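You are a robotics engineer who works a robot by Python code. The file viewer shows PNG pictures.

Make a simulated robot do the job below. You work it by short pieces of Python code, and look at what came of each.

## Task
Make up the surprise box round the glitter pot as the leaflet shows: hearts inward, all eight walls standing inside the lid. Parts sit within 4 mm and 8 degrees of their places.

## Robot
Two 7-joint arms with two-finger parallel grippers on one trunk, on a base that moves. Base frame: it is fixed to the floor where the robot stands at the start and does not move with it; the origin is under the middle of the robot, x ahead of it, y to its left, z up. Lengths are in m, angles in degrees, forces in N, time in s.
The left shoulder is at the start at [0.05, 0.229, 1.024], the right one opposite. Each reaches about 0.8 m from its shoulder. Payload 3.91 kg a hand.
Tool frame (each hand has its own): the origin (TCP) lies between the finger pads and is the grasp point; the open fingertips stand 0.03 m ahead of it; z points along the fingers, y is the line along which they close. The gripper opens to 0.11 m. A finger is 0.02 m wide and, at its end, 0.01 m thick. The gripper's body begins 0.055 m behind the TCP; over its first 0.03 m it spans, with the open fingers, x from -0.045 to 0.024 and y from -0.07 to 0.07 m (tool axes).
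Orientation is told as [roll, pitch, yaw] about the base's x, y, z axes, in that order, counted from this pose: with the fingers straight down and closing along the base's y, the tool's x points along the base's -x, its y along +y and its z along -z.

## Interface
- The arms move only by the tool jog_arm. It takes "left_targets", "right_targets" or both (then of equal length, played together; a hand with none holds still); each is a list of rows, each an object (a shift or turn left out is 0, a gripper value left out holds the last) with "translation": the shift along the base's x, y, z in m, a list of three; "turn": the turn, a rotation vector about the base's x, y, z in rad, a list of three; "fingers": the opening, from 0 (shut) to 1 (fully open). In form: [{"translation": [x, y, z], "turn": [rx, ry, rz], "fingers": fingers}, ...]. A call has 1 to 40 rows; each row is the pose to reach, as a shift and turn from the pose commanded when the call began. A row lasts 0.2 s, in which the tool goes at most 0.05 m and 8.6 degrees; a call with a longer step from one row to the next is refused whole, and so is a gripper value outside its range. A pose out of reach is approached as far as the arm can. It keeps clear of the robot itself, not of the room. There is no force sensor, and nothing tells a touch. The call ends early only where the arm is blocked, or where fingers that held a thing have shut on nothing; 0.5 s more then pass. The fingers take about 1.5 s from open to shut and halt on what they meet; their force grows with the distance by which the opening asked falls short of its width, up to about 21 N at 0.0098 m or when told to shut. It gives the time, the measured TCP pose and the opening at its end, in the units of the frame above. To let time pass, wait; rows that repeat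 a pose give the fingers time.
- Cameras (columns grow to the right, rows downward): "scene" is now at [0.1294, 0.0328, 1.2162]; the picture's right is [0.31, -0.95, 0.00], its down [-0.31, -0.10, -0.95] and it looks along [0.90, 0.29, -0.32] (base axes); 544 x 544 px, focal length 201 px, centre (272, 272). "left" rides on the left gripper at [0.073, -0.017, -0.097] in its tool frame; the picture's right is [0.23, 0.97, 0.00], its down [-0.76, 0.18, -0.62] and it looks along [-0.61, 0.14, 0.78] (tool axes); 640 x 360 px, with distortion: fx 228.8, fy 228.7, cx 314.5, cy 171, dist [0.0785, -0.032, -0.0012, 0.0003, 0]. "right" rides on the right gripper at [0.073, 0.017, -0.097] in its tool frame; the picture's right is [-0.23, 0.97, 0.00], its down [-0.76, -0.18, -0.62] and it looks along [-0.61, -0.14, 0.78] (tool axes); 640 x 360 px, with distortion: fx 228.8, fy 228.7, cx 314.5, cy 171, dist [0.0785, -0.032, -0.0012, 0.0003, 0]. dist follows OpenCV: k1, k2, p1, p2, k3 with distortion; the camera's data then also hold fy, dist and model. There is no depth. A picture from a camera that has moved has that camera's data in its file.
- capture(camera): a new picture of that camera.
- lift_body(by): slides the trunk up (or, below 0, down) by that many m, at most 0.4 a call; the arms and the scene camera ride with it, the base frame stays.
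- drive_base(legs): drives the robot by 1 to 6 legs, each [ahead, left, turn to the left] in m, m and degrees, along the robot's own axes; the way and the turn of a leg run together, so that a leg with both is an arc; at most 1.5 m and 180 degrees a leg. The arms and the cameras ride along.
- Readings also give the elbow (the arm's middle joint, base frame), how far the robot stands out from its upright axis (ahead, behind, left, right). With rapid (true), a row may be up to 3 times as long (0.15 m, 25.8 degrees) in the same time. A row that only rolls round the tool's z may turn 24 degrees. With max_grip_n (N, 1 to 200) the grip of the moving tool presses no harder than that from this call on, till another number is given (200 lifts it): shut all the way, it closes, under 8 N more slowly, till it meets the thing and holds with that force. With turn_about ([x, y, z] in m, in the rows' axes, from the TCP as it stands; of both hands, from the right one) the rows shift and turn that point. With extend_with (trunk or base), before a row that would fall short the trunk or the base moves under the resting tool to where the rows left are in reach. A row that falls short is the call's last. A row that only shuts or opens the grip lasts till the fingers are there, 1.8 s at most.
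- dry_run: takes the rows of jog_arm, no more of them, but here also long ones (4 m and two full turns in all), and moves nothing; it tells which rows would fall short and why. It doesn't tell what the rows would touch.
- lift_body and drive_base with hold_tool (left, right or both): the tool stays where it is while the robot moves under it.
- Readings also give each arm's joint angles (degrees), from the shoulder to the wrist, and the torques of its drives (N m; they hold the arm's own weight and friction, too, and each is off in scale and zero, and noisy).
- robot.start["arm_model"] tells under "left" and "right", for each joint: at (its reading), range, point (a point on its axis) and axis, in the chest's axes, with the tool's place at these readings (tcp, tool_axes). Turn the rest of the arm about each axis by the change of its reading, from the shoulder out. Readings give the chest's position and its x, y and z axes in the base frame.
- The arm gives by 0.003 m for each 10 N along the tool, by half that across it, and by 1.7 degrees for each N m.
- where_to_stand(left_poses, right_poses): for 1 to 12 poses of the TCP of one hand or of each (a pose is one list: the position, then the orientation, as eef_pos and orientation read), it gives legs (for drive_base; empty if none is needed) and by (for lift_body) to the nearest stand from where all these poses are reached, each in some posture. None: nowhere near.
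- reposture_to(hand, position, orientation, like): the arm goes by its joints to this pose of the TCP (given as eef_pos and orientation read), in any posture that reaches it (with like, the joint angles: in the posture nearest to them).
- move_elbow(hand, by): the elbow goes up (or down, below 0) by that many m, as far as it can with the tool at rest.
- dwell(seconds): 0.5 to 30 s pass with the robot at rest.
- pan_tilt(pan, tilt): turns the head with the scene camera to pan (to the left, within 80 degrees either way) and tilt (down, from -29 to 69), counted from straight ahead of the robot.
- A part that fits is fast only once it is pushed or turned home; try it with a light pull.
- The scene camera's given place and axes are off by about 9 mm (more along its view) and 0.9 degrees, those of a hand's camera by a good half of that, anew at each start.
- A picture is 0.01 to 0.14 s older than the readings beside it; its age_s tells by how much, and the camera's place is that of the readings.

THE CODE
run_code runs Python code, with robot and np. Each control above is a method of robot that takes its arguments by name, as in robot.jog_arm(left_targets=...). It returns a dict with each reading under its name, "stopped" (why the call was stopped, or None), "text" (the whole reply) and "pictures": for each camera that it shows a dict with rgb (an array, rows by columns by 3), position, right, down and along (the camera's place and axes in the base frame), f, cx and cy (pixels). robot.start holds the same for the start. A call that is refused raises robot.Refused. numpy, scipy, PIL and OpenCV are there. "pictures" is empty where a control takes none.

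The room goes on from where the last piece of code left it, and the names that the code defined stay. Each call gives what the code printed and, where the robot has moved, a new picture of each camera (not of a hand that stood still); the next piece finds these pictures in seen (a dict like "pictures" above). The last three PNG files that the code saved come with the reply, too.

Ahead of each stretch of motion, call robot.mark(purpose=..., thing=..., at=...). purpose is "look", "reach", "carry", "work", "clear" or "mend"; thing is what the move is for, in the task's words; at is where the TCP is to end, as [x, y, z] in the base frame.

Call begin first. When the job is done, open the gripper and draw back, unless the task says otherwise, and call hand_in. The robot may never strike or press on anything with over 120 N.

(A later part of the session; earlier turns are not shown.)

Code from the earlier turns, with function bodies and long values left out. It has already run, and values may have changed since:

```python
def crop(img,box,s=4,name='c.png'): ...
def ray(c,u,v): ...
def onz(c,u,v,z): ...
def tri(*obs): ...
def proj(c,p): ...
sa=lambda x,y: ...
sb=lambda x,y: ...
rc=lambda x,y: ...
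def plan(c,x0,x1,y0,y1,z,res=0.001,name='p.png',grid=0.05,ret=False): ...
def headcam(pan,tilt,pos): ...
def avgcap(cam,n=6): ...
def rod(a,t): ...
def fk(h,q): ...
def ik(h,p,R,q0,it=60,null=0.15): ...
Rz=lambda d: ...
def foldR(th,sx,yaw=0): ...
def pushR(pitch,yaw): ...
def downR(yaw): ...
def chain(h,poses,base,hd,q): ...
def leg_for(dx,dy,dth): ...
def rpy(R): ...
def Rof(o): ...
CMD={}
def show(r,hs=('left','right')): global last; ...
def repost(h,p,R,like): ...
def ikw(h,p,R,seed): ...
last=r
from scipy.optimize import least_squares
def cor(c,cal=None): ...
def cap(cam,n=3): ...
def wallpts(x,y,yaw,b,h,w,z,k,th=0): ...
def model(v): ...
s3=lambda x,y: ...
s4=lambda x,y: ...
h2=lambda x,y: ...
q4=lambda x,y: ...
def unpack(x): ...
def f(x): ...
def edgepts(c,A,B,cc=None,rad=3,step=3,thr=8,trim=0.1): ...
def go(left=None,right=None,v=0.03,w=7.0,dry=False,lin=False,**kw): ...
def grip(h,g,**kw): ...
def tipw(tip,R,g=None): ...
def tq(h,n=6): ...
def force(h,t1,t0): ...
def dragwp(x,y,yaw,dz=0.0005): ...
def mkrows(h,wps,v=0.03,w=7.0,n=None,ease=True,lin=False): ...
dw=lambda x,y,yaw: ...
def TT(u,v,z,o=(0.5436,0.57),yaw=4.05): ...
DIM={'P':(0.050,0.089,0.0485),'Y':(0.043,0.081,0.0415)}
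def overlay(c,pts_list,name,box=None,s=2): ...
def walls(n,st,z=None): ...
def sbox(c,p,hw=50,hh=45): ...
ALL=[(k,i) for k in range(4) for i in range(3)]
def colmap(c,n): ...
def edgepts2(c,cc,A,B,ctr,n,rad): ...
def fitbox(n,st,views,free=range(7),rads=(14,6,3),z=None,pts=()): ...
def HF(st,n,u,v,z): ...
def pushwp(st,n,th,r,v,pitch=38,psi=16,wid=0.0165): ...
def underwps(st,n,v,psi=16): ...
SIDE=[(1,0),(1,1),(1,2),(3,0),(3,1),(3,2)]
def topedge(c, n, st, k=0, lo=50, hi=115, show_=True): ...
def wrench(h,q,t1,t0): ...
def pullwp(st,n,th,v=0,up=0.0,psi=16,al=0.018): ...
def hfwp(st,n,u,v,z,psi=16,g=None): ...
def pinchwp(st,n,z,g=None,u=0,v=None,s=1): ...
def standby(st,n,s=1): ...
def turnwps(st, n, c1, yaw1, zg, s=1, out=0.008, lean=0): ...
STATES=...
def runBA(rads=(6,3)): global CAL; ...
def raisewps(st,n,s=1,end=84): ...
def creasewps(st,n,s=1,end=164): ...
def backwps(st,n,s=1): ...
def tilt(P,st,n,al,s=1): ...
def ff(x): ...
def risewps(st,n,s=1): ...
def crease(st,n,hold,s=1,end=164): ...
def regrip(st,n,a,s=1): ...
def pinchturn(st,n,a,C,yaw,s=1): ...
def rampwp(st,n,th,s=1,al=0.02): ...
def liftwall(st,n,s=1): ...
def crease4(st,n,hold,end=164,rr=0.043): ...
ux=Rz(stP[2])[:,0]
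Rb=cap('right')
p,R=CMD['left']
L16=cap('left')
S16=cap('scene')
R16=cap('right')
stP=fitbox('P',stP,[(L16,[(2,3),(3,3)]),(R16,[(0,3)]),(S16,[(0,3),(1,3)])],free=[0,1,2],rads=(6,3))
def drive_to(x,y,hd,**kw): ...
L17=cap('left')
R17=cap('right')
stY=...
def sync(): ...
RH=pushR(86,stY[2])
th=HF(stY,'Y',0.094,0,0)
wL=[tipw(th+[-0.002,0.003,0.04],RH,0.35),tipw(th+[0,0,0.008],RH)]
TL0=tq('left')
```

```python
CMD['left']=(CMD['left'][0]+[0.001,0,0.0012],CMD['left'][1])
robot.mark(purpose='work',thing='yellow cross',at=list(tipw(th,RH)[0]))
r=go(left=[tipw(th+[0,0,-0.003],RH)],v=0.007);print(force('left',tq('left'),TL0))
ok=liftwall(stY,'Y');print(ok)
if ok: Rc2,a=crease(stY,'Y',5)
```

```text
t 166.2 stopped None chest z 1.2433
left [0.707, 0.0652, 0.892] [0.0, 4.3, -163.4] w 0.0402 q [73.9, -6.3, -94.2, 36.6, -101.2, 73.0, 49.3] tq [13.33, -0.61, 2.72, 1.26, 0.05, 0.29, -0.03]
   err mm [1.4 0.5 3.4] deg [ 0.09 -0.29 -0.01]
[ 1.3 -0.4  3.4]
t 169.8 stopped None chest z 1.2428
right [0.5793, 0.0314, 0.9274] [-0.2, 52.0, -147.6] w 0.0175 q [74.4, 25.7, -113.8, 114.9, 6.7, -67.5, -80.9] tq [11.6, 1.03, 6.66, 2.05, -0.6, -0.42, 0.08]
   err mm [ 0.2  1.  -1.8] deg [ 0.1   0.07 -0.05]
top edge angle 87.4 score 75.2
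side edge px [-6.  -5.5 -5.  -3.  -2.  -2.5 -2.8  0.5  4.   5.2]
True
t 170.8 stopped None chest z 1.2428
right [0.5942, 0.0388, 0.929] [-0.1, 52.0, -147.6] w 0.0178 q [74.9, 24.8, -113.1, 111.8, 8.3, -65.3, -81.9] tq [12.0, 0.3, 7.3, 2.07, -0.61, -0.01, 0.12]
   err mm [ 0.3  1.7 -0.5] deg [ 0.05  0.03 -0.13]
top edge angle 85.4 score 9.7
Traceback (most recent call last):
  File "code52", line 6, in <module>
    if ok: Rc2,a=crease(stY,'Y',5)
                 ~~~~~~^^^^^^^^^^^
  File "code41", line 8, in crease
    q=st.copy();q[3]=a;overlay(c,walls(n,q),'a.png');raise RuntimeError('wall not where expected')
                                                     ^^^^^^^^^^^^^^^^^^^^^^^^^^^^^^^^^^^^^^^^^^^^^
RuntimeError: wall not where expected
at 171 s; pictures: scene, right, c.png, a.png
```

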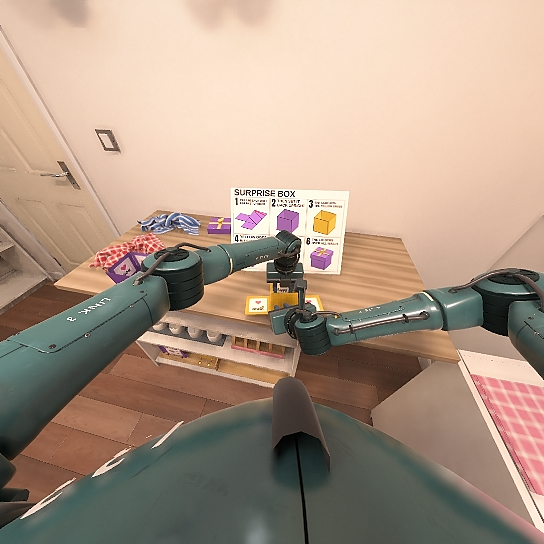

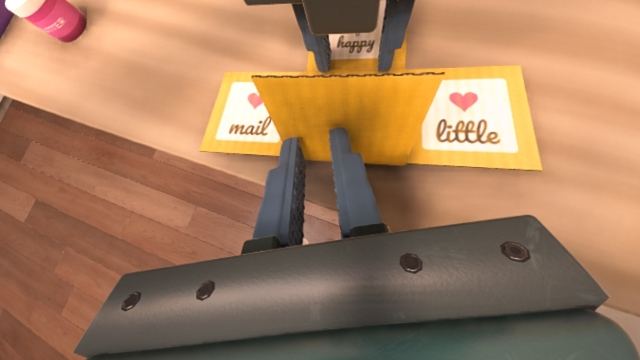

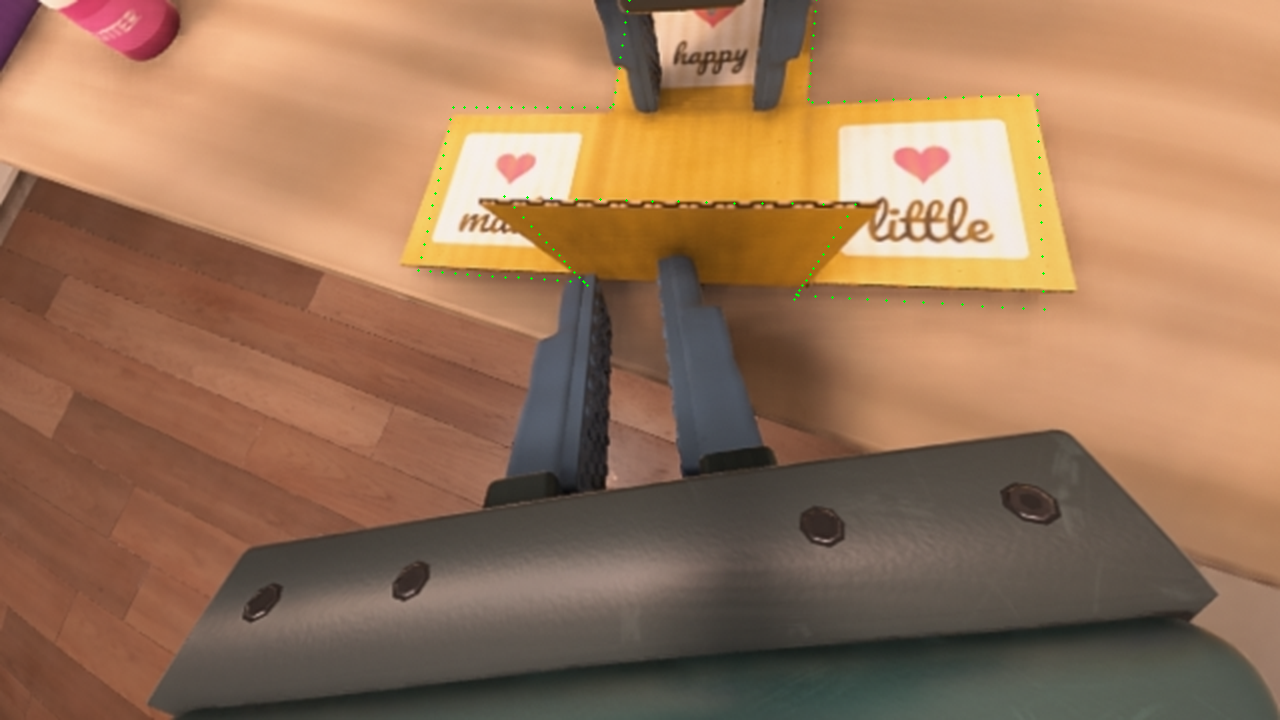

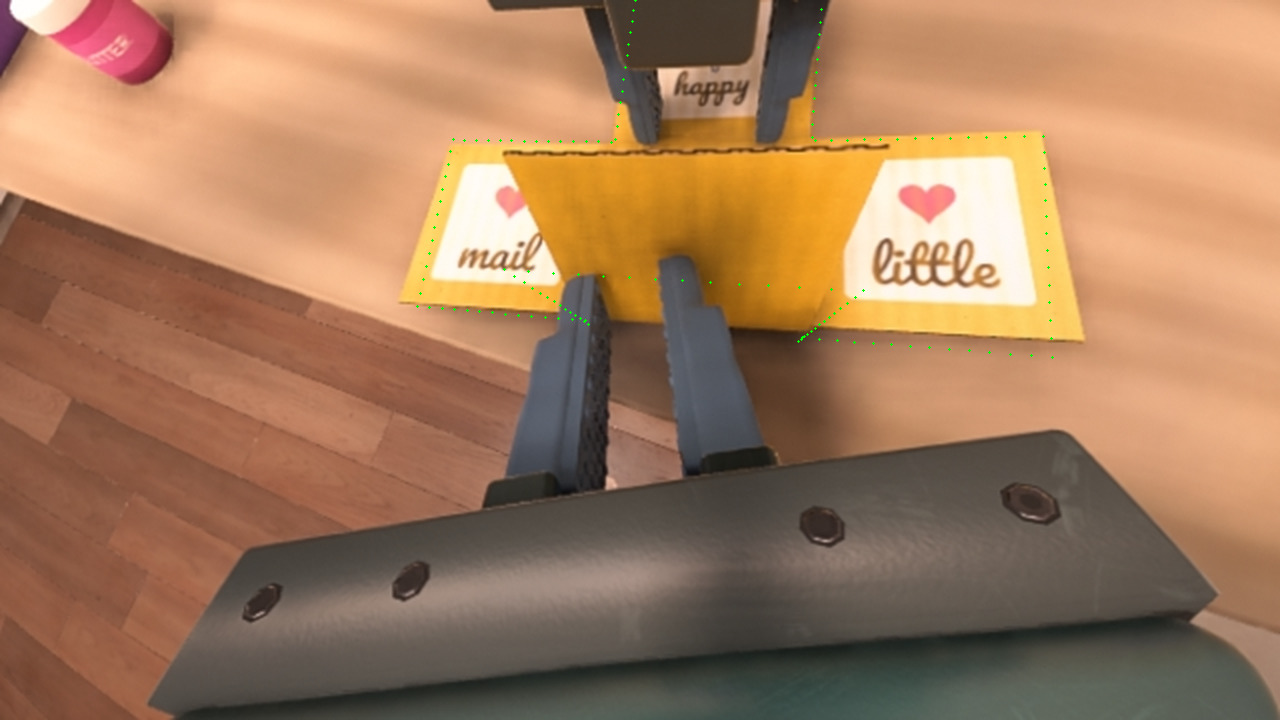

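```python
Ra=cap('right')
def ff(x):
    s=stY.copy();s[3]=x[1];o=HF(stY,'Y',2*DIM['Y'][0],0,0);Q=rod(Rz(stY[2])[:,1],np.radians(x[0]));W=[(w-o)@Q.T+o for w in walls('Y',s)];cc=cor(Ra)
    return np.r_[proj(cc,W[1][1])[0]-(542,170),proj(cc,W[3][2])[0]-(199.5,151),proj(cc,W[0][1])[0]-(251,76.5),proj(cc,W[0][2])[0]-(445,73)]
so=least_squares(ff,[8,95]);print(so.x,so.fun);lift=0.0886*np.sin(np.radians(so.x[0]));print(lift)
assert 0.005<lift<0.018
r_=0.0485-lift
cw=[pushwp(stY,'Y',t,q,0.010) for t,q in ((120,r_),(140,r_+0.001),(154,r_+0.004),(165,0.043))]
robot.mark(purpose='work',thing='yellow wall',at=list(cw[-1][0]))
go(right=cw,v=0.012);robot.dwell(seconds=5);c=cap('right');q=stY.copy();q[3]=162;overlay(c,walls('Y',q),'a.png')
bw=backwps(stY,'Y');robot.mark(purpose='clear',thing='yellow wall',at=list(bw[-1][0]))
go(right=bw,v=0.018);Rc2=cap('right');stY=fitbox('Y',stY,[(Rc2,SIDE)],free=[0,1,2],rads=(8,4,2.5));stY[3]=topedge(Rc2,'Y',stY,lo=76,hi=125);overlay(Rc2,walls('Y',stY),'b.png');
```

```text
[ 9.0941 94.1742] [-0.529   2.9837 -0.5449 -3.5572 -0.5215 -1.9627 -0.7365  1.5402]
0.01400379843606039
t 172.4 stopped None chest z 1.2428
right [0.6315, 0.0495, 0.8985] [-0.2, 52.0, -147.6] w 0.0177 q [72.8, 22.4, -113.2, 100.4, 7.3, -56.8, -82.3] tq [11.96, 0.29, 6.54, 1.63, -0.58, -0.12, 0.12]
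   err mm [-1.1  2.9 -0.1] deg [ 0.1   0.07 -0.05]
t 179.1 stopped None chest z 1.2428
right [0.5693, 0.0315, 0.9323] [-0.1, 52.0, -147.6] w 0.0178 q [74.5, 25.6, -114.1, 116.8, 6.5, -69.6, -80.3] tq [10.92, 0.19, 6.15, 2.33, -0.49, -0.15, 0.08]
   err mm [ 1.8  2.3 -0.8] deg [ 0.05  0.03 -0.13]
fit [ 0.6588  0.0502 17.4942  0.      0.      0.      0.    ] [(120, 0.2)]
top edge angle 96.4 score 99.8
at 179 s; pictures: scene, right, a.png, b.png
```

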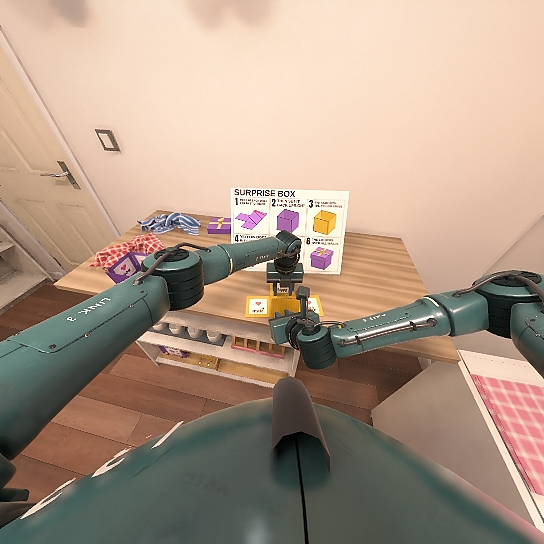

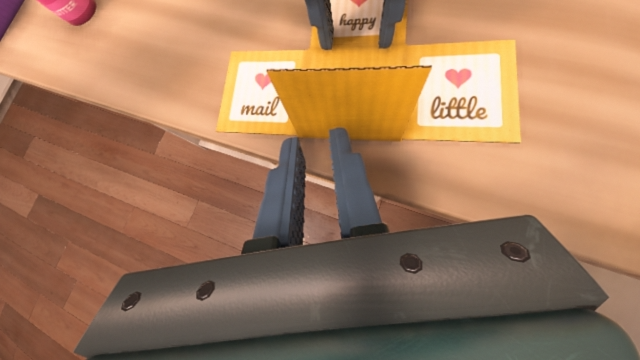

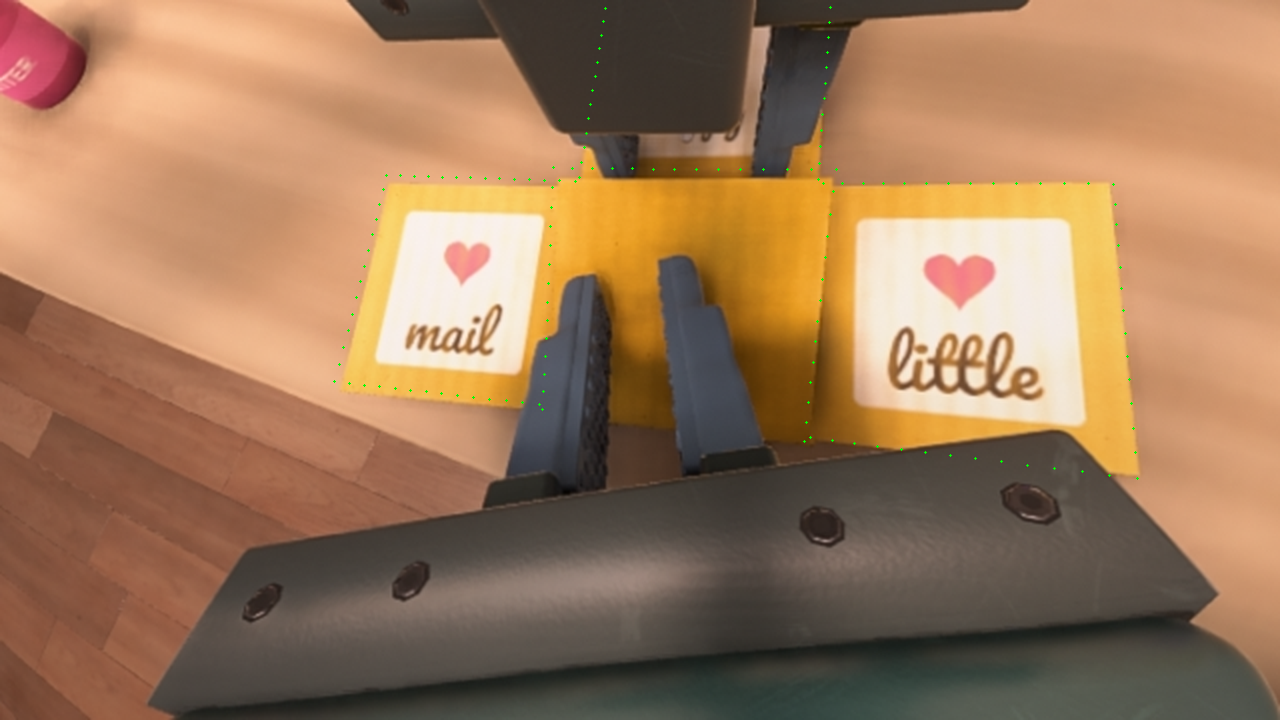

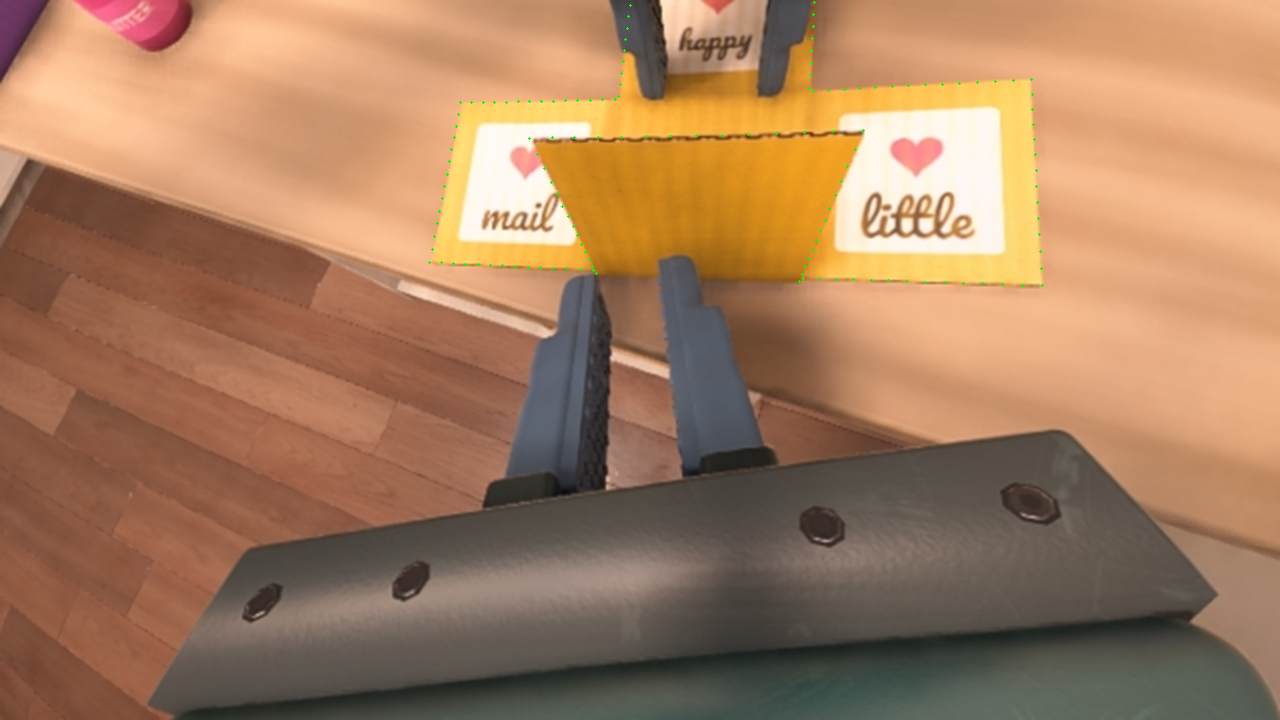

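```python
def pinchwp(st,n,z,g=None,u=0,v=None,s=1):
    v=(DIM[n][0]-(0.016 if n=='P' else 0.0145))*s if v is None else v
    return tipw(HF(st,n,u,v,z),downR(180+90*s+st[2]),g)
def pinchturn(st,n,a,C,yaw,s=1):
    H='left';b,h,w=DIM[n];zg=h-0.022;nm='yellow';u0=float(np.clip(-h*np.cos(np.radians(a))*0.8,-0.012,0.015))
    robot.mark(purpose='work',thing=nm+' wall',at=list(pinchwp(st,n,zg)[0]))
    go(left=[pinchwp(st,n,h-0.008,u=u0),pinchwp(st,n,zg+0.003,0.17,u=u0*.4),pinchwp(st,n,zg,0.12)],v=0.011);r=grip(H,0)
    dz=r[H+'_eef_pos'][2]-CMD[H][0][2]
    wp=turnwps(st,n,C,yaw,zg+dz,out=0.004)
    robot.mark(purpose='carry',thing=nm+' cross',at=list(wp[-1][0]));go(left=wp,v=0.02)
CY=(0.640,0.095);a=stY[3]
CMD['right']=(CMD['right'][0]+[0,0.0015,-0.001],CMD['right'][1])
wL=[tipw(HF(stY,'Y',0.091,0.004,0.035),pushR(88,22),0.33),tipw(HF(stY,'Y',0.05,0.022,0.092),downR(180+70),0.28),pinchwp(stY,'Y',0.093,u=0.007)]
go(left=wL+[pinchwp(stY,'Y',0.058)]+turnwps(stY,'Y',CY,5,0.058),dry=True)
robot.mark(purpose='reach',thing='yellow wall',at=list(pinchwp(stY,'Y',0.058)[0]))
r=go(left=wL,right=[standby([*CY,5],'Y')],v=0.025)
L13=cap('left');stY=fitbox('Y',stY,[(L13,[(2,0),(2,1),(2,2),(3,0),(3,2),(1,1)])],free=[0,1,2],rads=(6,3));overlay(L13,walls('Y',stY),'a.png');
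```

```text
31 every row is in reach
t 183.0 stopped None chest z 1.2427
left [0.6133, 0.068, 0.985] [0.0, -0.1, -72.6] w 0.0308 q [79.8, 12.8, -87.9, 79.4, -99.7, 87.7, 161.4] tq [14.51, -0.6, 6.2, 1.15, 0.01, 0.14, -0.07]
   err mm [-1.   0.6  0.3] deg [-0.1  -0.03 -0.09]
right [0.4534, 0.0811, 0.9153] [-0.3, 52.0, -159.2] w 0.0178 q [60.5, 3.8, -112.4, 114.1, 4.2, -100.9, -71.3] tq [9.01, -1.15, 5.22, 3.37, -0.61, -0.32, 0.11]
   err mm [ 0.5 -1.   0.1] deg [0.17 0.07 0.04]
fit [ 0.6603  0.0494 17.3569 96.4     0.      0.      0.    ] [(112, 0.23)]
at 183 s; pictures: scene, right, left, a.png
```

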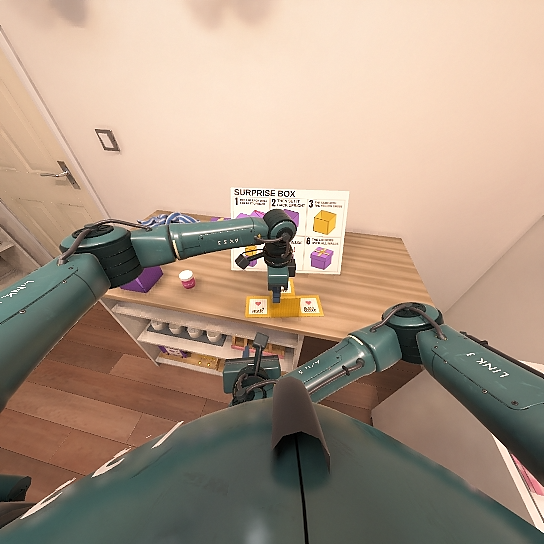

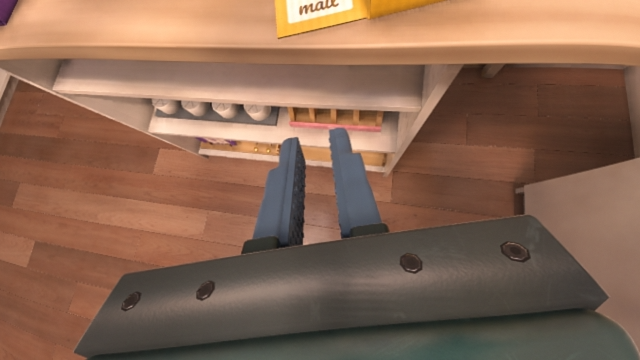

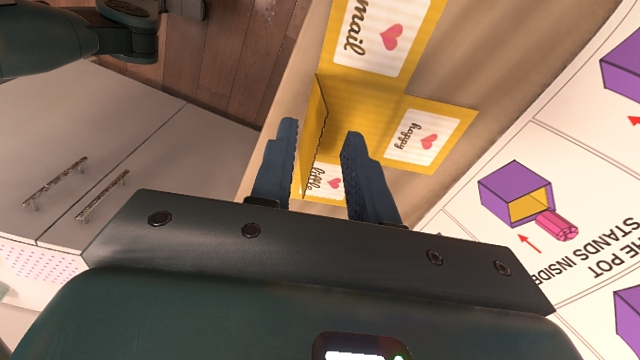

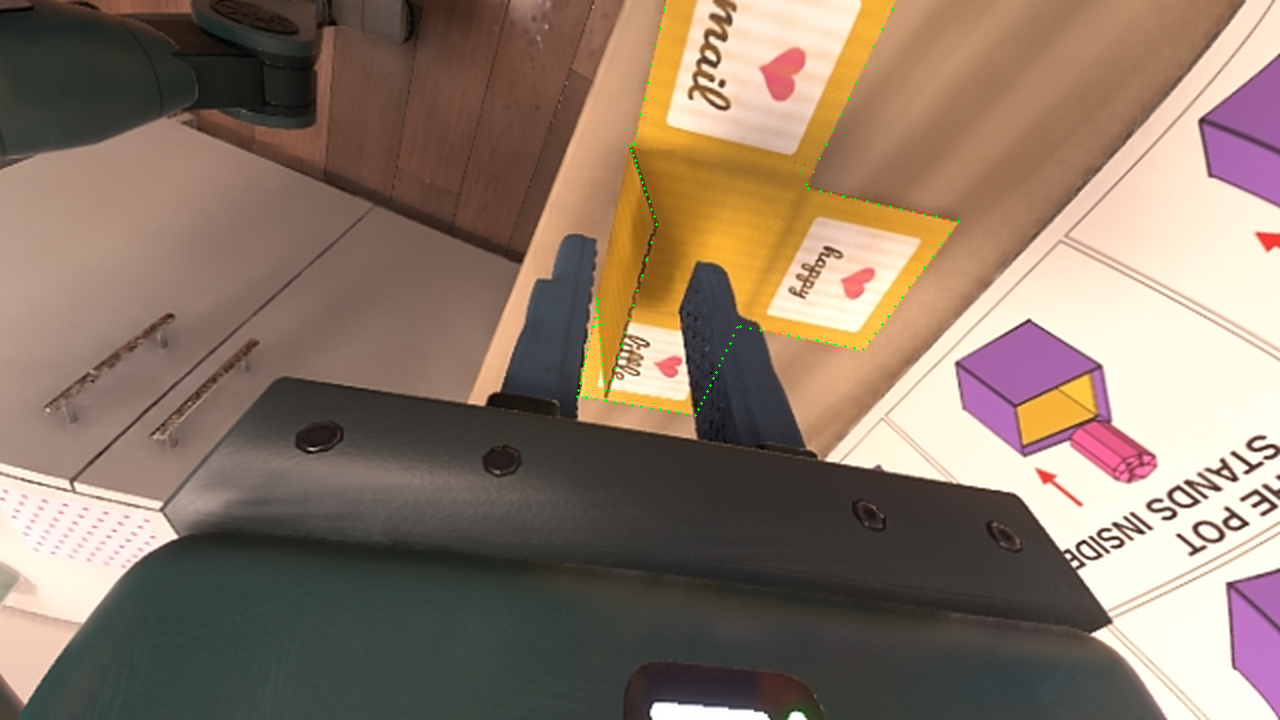

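```python
pinchturn(stY,'Y',a,CY,5)
L14=cap('left');R14=cap('right')
stY=fitbox('Y',[*CY,5,0,0,0,90],[(R14,[(0,0),(0,1),(0,2)]),(L14,[(1,2),(2,0),(2,2),(2,1),(1,1),(1,0)])],free=range(6),rads=(8,4,2.5))
assert np.linalg.norm(stY[:2]-CY)<0.005 and abs(stY[3:6]).max()<3
ok=liftwall(stY,'Y');print(ok)
```

```text
t 184.4 stopped None chest z 1.2427
left [0.6084, 0.0649, 0.9494] [0.0, -0.1, -72.6] w 0.0134 q [76.5, 12.4, -89.9, 78.8, -102.4, 84.5, 161.7] tq [13.94, -0.41, 6.01, 1.92, -0.04, 0.06, -0.02]
   err mm [-0.8  0.2 -0.8] deg [-0.1  -0.03  0.04]
t 185.0 stopped None chest z 1.2427
left [0.6083, 0.0648, 0.9492] [0.0, -0.1, -72.6] w 0.0007 q [76.5, 12.4, -89.9, 78.8, -102.4, 84.5, 161.8] tq [14.33, -0.44, 6.12, 1.62, 0.03, 0.11, -0.06]
   err mm [-0.9  0.1 -1. ] deg [-0.1  -0.03  0.04]
t 188.6 stopped None chest z 1.2428
left [0.6657, 0.1405, 0.9486] [0.0, 0.0, -175.1] w 0.0006 q [79.7, 14.3, -92.4, 63.6, -96.7, 81.1, 42.3] tq [14.99, -0.24, 5.44, 0.57, -0.08, 0.08, -0.09]
   err mm [-0.1 -1.2 -0.6] deg [ 0.   0.  -0.1]
fit [ 0.6394  0.0951  4.6797  0.6444 -7.2809  0.8083 90.    ] [(60, 0.25), (55, 0.24)]
Traceback (most recent call last):
  File "code55", line 5, in <module>
    assert np.linalg.norm(stY[:2]-CY)<0.005 and abs(stY[3:6]).max()<3
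           ^^^^^^^^^^^^^^^^^^^^^^^^^^^^^^^^^^^^^^^^^^^^^^^^^^^^^^^^^^
AssertionError
at 189 s; pictures: scene, left
```

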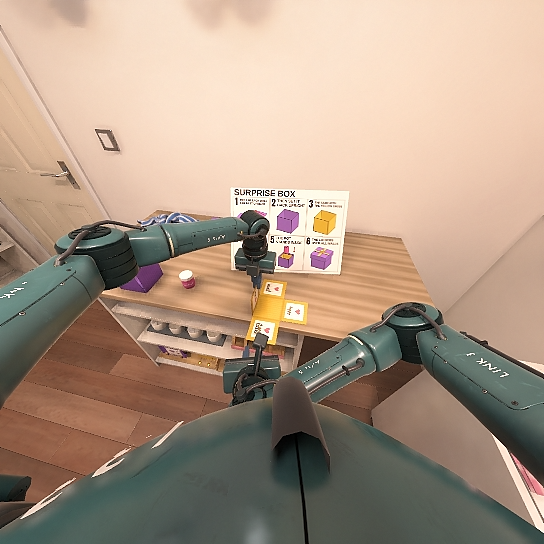

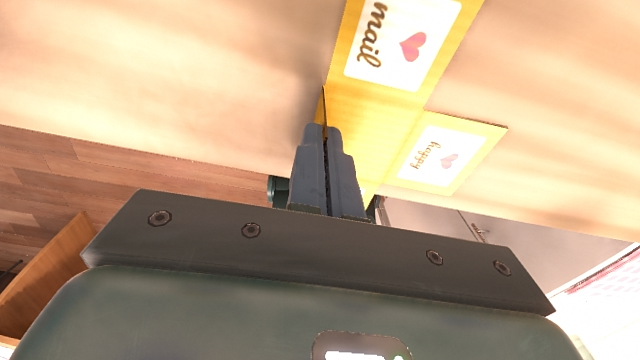

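```python
stY[4]=0;stY=fitbox('Y',stY,[(R14,[(0,0),(0,1),(0,2),(1,0)]),(L14,[(2,0),(2,2)])],free=range(4),rads=(4,2.5))
ok=liftwall(stY,'Y');print(ok)
```

```text
fit [ 0.6397  0.0952  4.6894  0.2593  0.      0.8083 90.    ] [(80, 0.26), (34, 0.05)]
t 192.2 stopped None chest z 1.2442
right [0.5578, 0.0912, 0.9288] [-0.1, 52.1, -159.1] w 0.0177 q [67.8, 10.1, -107.0, 105.4, 10.5, -84.7, -77.7] tq [11.41, -0.79, 6.71, 2.59, -0.49, -0.28, 0.1]
   err mm [ 1.4 -0.4 -0.4] deg [ 0.09 -0.07  0.29]
top edge angle 85.6 score 49.2
side edge px [-0.7 -0.7 -0.7 -1.  -1.5 -4.5 -1.3 -1.2 -1.3 -1.5 -1.5 -1.3 -1.3 -1.2]
True
at 192 s; pictures: scene, right, c.png
```

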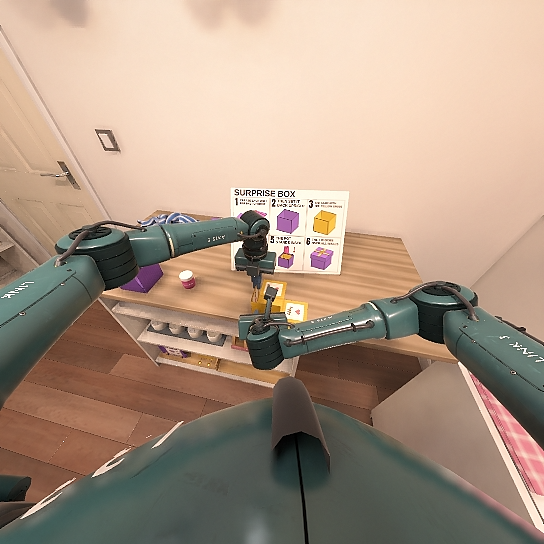

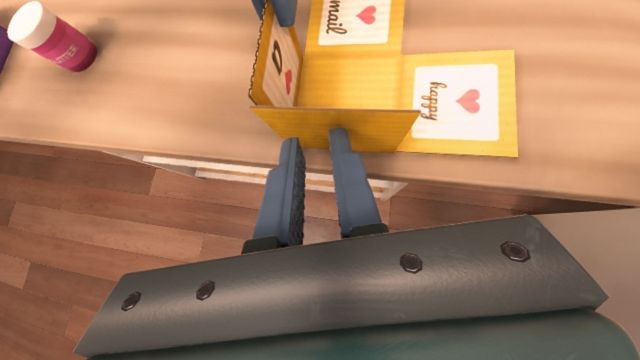

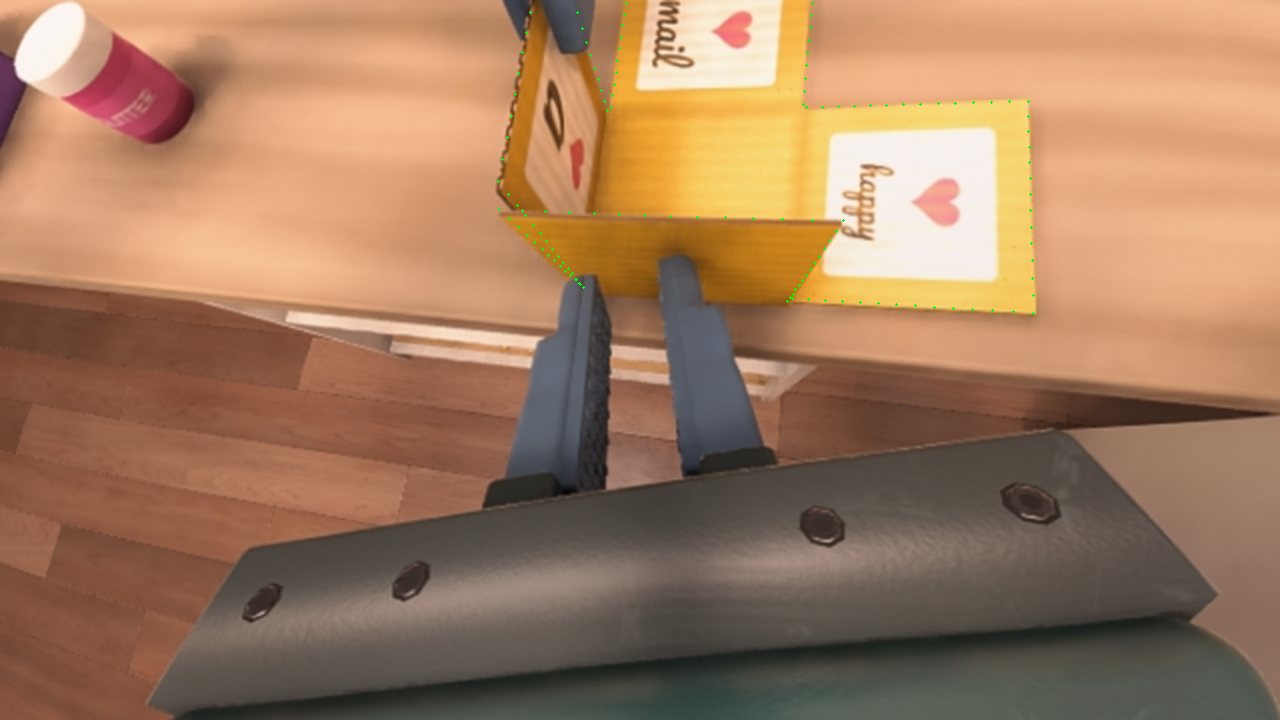

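```python
def creasewps(st,n,s=1,end=164):
    rr=DIM[n][1]-0.034
    return [pushwp(st,n,t,r_,0.006) for t,r_ in ((100,rr+.002),(120,rr),(140,rr),(end,rr))]
def backwps(st,n,s=1):
    rr=DIM[n][1]-0.034
    return [pushwp(st,n,t,r_,0.006) for t,r_ in ((140,rr),(120,rr),(100,rr+.003),(74,rr+.012))]
Rc2,a=crease(stY,'Y',5);a=topedge(Rc2,'Y',stY,lo=86,hi=104)
L15=regrip(stY,'Y',a)
stY[3]=a;stY=fitbox('Y',stY,[(L15,[(2,0),(2,1),(2,2),(3,3),(0,3)])],free=[0,1,2],rads=(5,3))
stY[6]=topedge(L15,'Y',stY,3,84,98);overlay(L15,walls('Y',stY),'c.png');
```

```text
t 193.3 stopped None chest z 1.2442
right [0.5732, 0.0892, 0.9294] [-0.2, 52.1, -159.2] w 0.0177 q [68.5, 11.2, -106.5, 104.0, 11.1, -82.1, -78.7] tq [12.15, -0.06, 6.8, 2.29, -0.62, -0.27, 0.16]
   err mm [ 0.5  0.1 -0.1] deg [ 0.15 -0.05  0.27]
top edge angle 99.8 score 49.4
t 194.7 stopped None chest z 1.2442
right [0.6156, 0.0915, 0.8979] [-0.1, 52.1, -159.1] w 0.0177 q [67.1, 11.1, -107.2, 93.7, 9.9, -72.4, -79.8] tq [11.71, -0.21, 5.88, 1.3, -0.41, -0.12, 0.11]
   err mm [ 0.2 -1.2 -2.3] deg [ 0.09 -0.07  0.29]
t 201.3 stopped None chest z 1.244
right [0.5457, 0.0856, 0.9322] [-0.2, 52.1, -159.2] w 0.0178 q [68.0, 10.2, -107.6, 108.0, 10.3, -87.0, -76.6] tq [10.49, -0.9, 6.77, 2.31, -0.62, -0.23, 0.2]
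   err mm [ 0.5 -1.3 -0.9] deg [ 0.15 -0.05  0.27]
top edge angle 95.8 score 52.8
top edge angle 95.8 score 52.8
t 202.1 stopped None chest z 1.244
left [0.6655, 0.1405, 0.9484] [0.1, -0.1, -175.0] w 0.0244 q [79.6, 14.3, -92.4, 63.7, -96.8, 81.1, 42.5] tq [15.9, 0.34, 5.67, 1.29, 0.0, 0.06, -0.07]
   err mm [-0.3 -1.2 -0.8] deg [-0.11  0.09  0.  ]
t 205.5 stopped None chest z 1.2446
left [0.6, 0.1232, 0.9831] [0.3, -0.1, -85.2] w 0.0296 q [80.7, 22.7, -89.7, 87.2, -98.6, 86.0, 147.2] tq [13.81, -0.13, 6.59, 0.91, 0.02, 0.19, -0.05]
   err mm [ 0.4  1.4 -1.1] deg [-0.07 -0.31  0.11]
right [0.4532, 0.0822, 0.9162] [0.0, 52.0, -159.1] w 0.0178 q [60.6, 3.2, -112.6, 113.6, 4.5, -101.1, -71.0] tq [8.8, -1.38, 5.4, 3.27, -0.58, -0.29, 0.15]
   err mm [ 0.7 -1.1  1. ] deg [-0.   -0.    0.21]
fit [ 0.6386  0.0947  4.9288 95.8     0.      0.8083 90.    ] [(100, 0.19)]
top edge angle 90.4 score 105.8
at 205 s; pictures: scene, right, left, a.png, b.png, c.png
```

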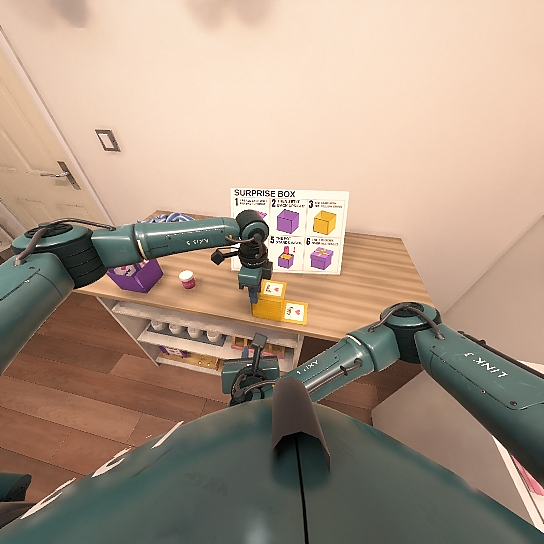

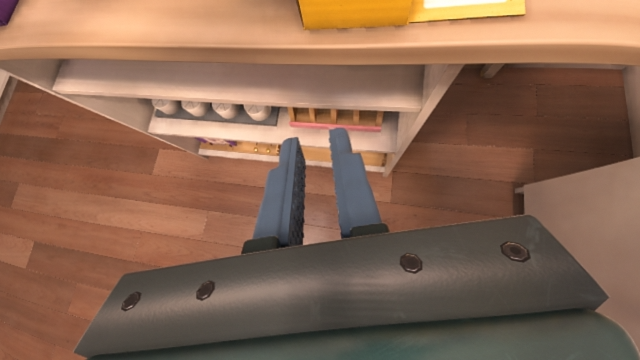

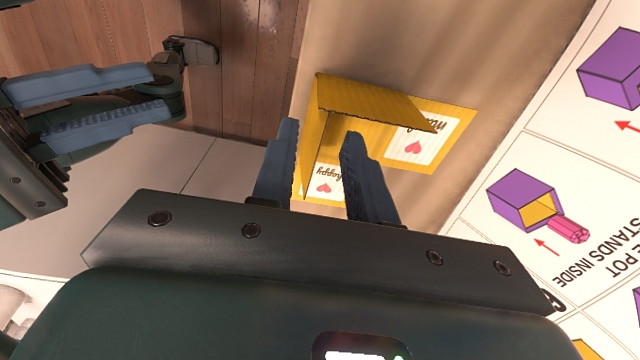

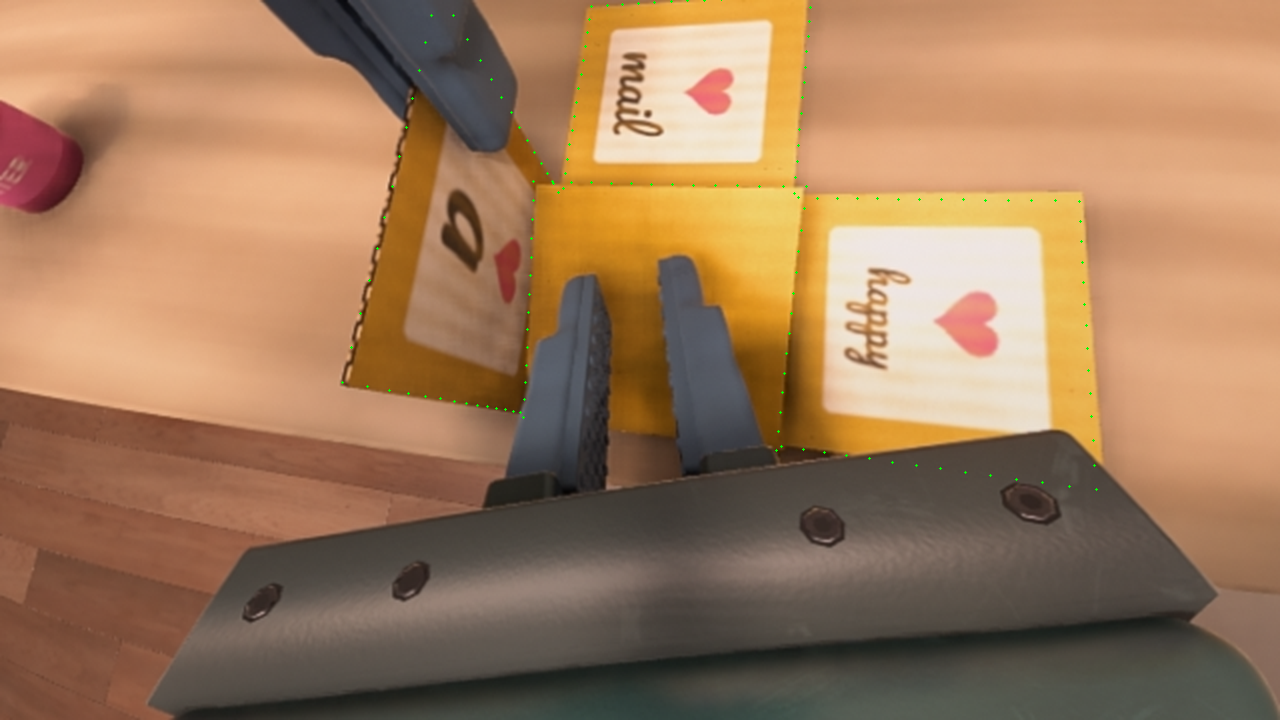

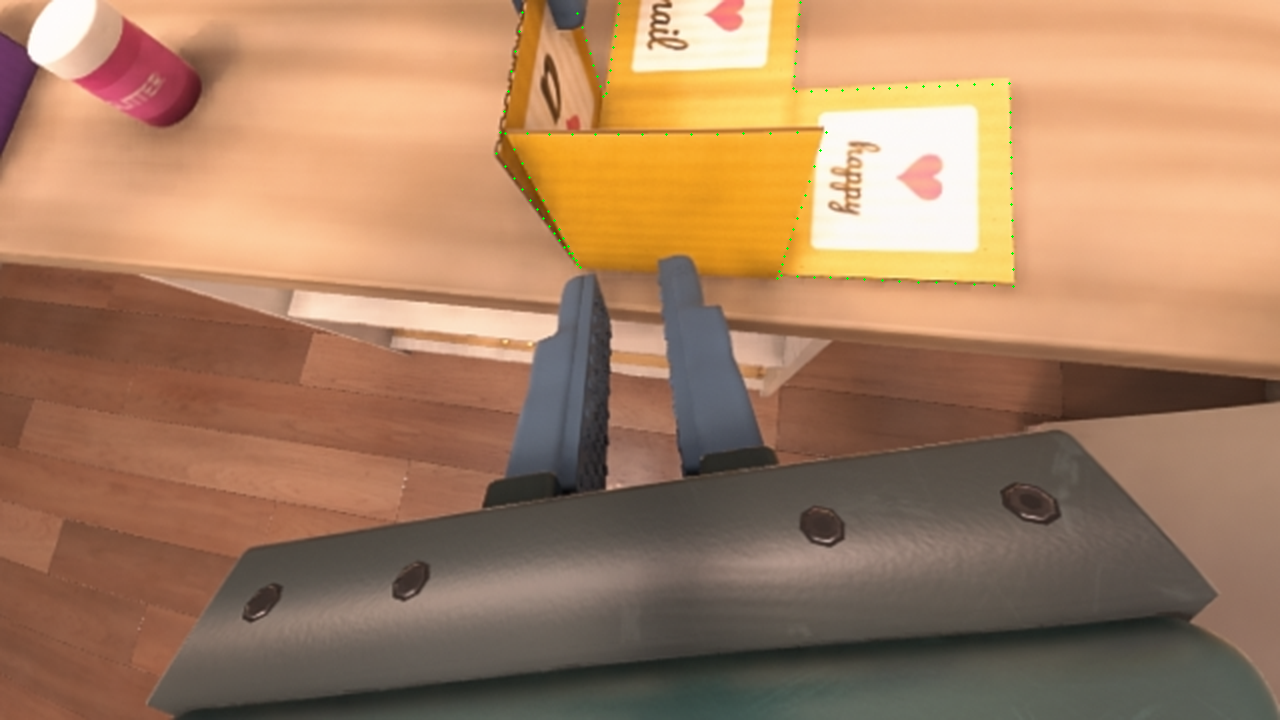

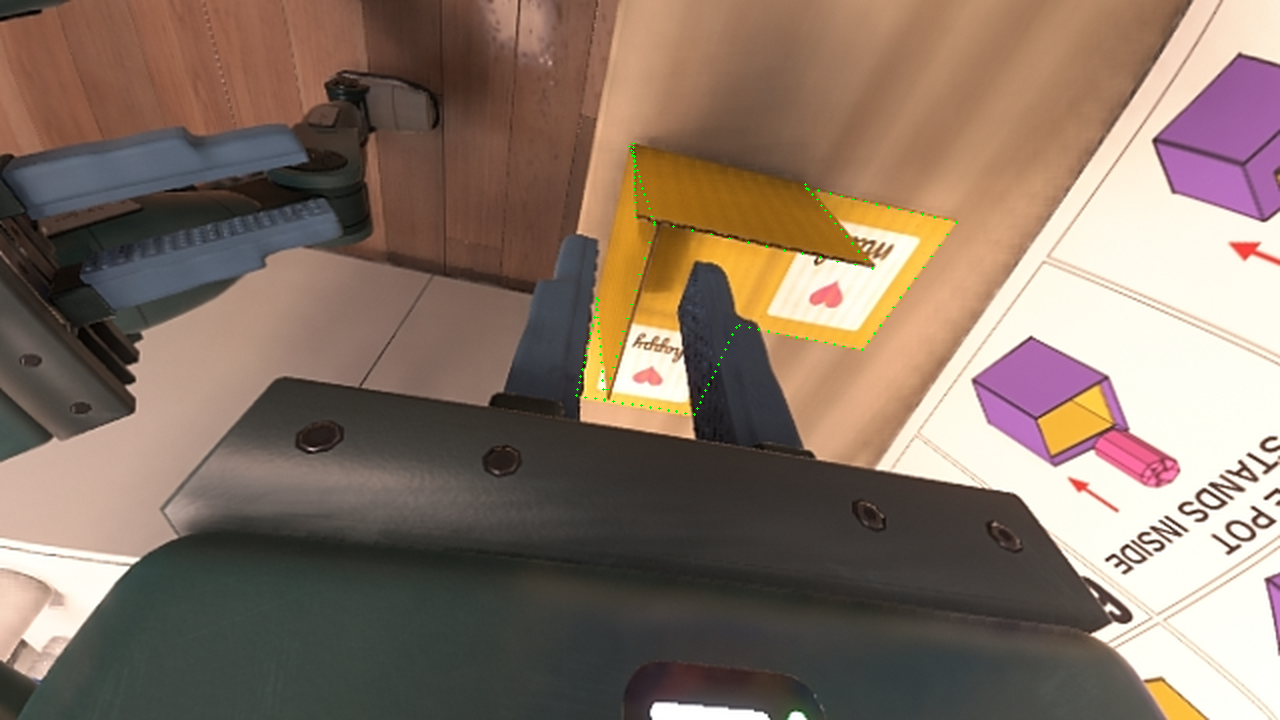

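```python
pinchturn(stY,'Y',a,CY,5)
L14=cap('left');R14=cap('right')
stY=fitbox('Y',[*CY,5,0,0,90,90],[(R14,[(0,0),(0,1),(0,2),(1,0)]),(L14,[(2,3),(1,2)])],free=range(4),rads=(6,4,2.5))
assert np.linalg.norm(stY[:2]-CY)<0.005 and abs(stY[3])<3
ok=liftwall(stY,'Y');print(ok)
if ok: Rc2,a=crease(stY,'Y',5);a=topedge(Rc2,'Y',stY,lo=86,hi=104)
```

```text
t 206.9 stopped None chest z 1.2446
left [0.5898, 0.1206, 0.9498] [0.2, 0.0, -85.3] w 0.0127 q [77.4, 22.8, -91.6, 87.5, -101.5, 82.9, 147.8] tq [13.5, -0.25, 6.33, 1.17, 0.08, 0.07, -0.11]
   err mm [-2.1  0.  -0.4] deg [ 0.02 -0.2  -0.23]
t 207.4 stopped None chest z 1.2446
left [0.5899, 0.1205, 0.9498] [0.2, 0.0, -85.3] w 0.0004 q [77.4, 22.7, -91.6, 87.4, -101.5, 82.9, 147.8] tq [13.82, 0.05, 6.43, 1.6, 0.02, 0.11, -0.06]
   err mm [-2.  -0.1 -0.4] deg [ 0.02 -0.2  -0.23]
t 210.7 stopped None chest z 1.2446
left [0.6656, 0.1411, 0.9495] [-0.1, -0.1, -174.9] w 0.0003 q [80.0, 14.1, -93.0, 63.4, -96.3, 80.9, 42.6] tq [15.6, -0.56, 5.73, 0.83, -0.04, -0.01, -0.07]
   err mm [-0.2 -0.6 -0.3] deg [0.09 0.11 0.1 ]
fit [ 0.6402  0.0946  4.9595  0.1046  0.     90.     90.    ] [(80, 0.78), (40, 0.38)]
t 214.1 stopped None chest z 1.2439
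right [0.5567, 0.0906, 0.9304] [-0.2, 52.0, -159.2] w 0.0173 q [68.4, 10.0, -107.4, 105.8, 10.9, -84.8, -77.2] tq [11.16, -0.08, 6.11, 2.62, -0.62, -0.27, 0.12]
   err mm [-0.2 -0.   1.2] deg [ 0.12  0.04 -0.  ]
top edge angle 85.0 score 56.2
side edge px [-3.8 -3.8 -3.5 -3.8 -3.5 -3.2 -3.  -3.  -3.  -2.8 -2.8 -2.5 -2.5 -2.2
 -2.2]
True
t 215.2 stopped None chest z 1.2439
right [0.5717, 0.0871, 0.9289] [-0.1, 52.0, -159.2] w 0.0173 q [69.0, 11.4, -107.0, 104.4, 11.3, -82.2, -78.2] tq [11.72, -0.63, 6.5, 2.04, -0.68, -0.37, 0.15]
   err mm [-1.5 -1.1 -0.6] deg [ 0.06  0.02 -0.08]
top edge angle 98.4 score 54.6
t 216.7 stopped None chest z 1.2439
right [0.616, 0.092, 0.901] [-0.1, 52.0, -159.2] w 0.0177 q [67.8, 11.2, -107.5, 94.1, 10.4, -72.5, -79.6] tq [12.1, 0.33, 6.26, 1.86, -0.59, -0.17, 0.17]
   err mm [0.1 0.1 0.8] deg [ 0.06  0.02 -0.08]
t 223.3 stopped None chest z 1.2439
right [0.5447, 0.0855, 0.9327] [-0.1, 52.0, -159.2] w 0.0178 q [67.7, 10.4, -107.1, 108.5, 10.2, -87.4, -77.1] tq [11.27, -0.36, 6.35, 2.88, -0.53, -0.29, 0.07]
   err mm [-1.1 -0.3 -0.4] deg [ 0.06  0.02 -0.08]
top edge angle 93.6 score 52.6
top edge angle 93.6 score 52.6
at 223 s; pictures: scene, right, left, c.png, a.png, b.png
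```

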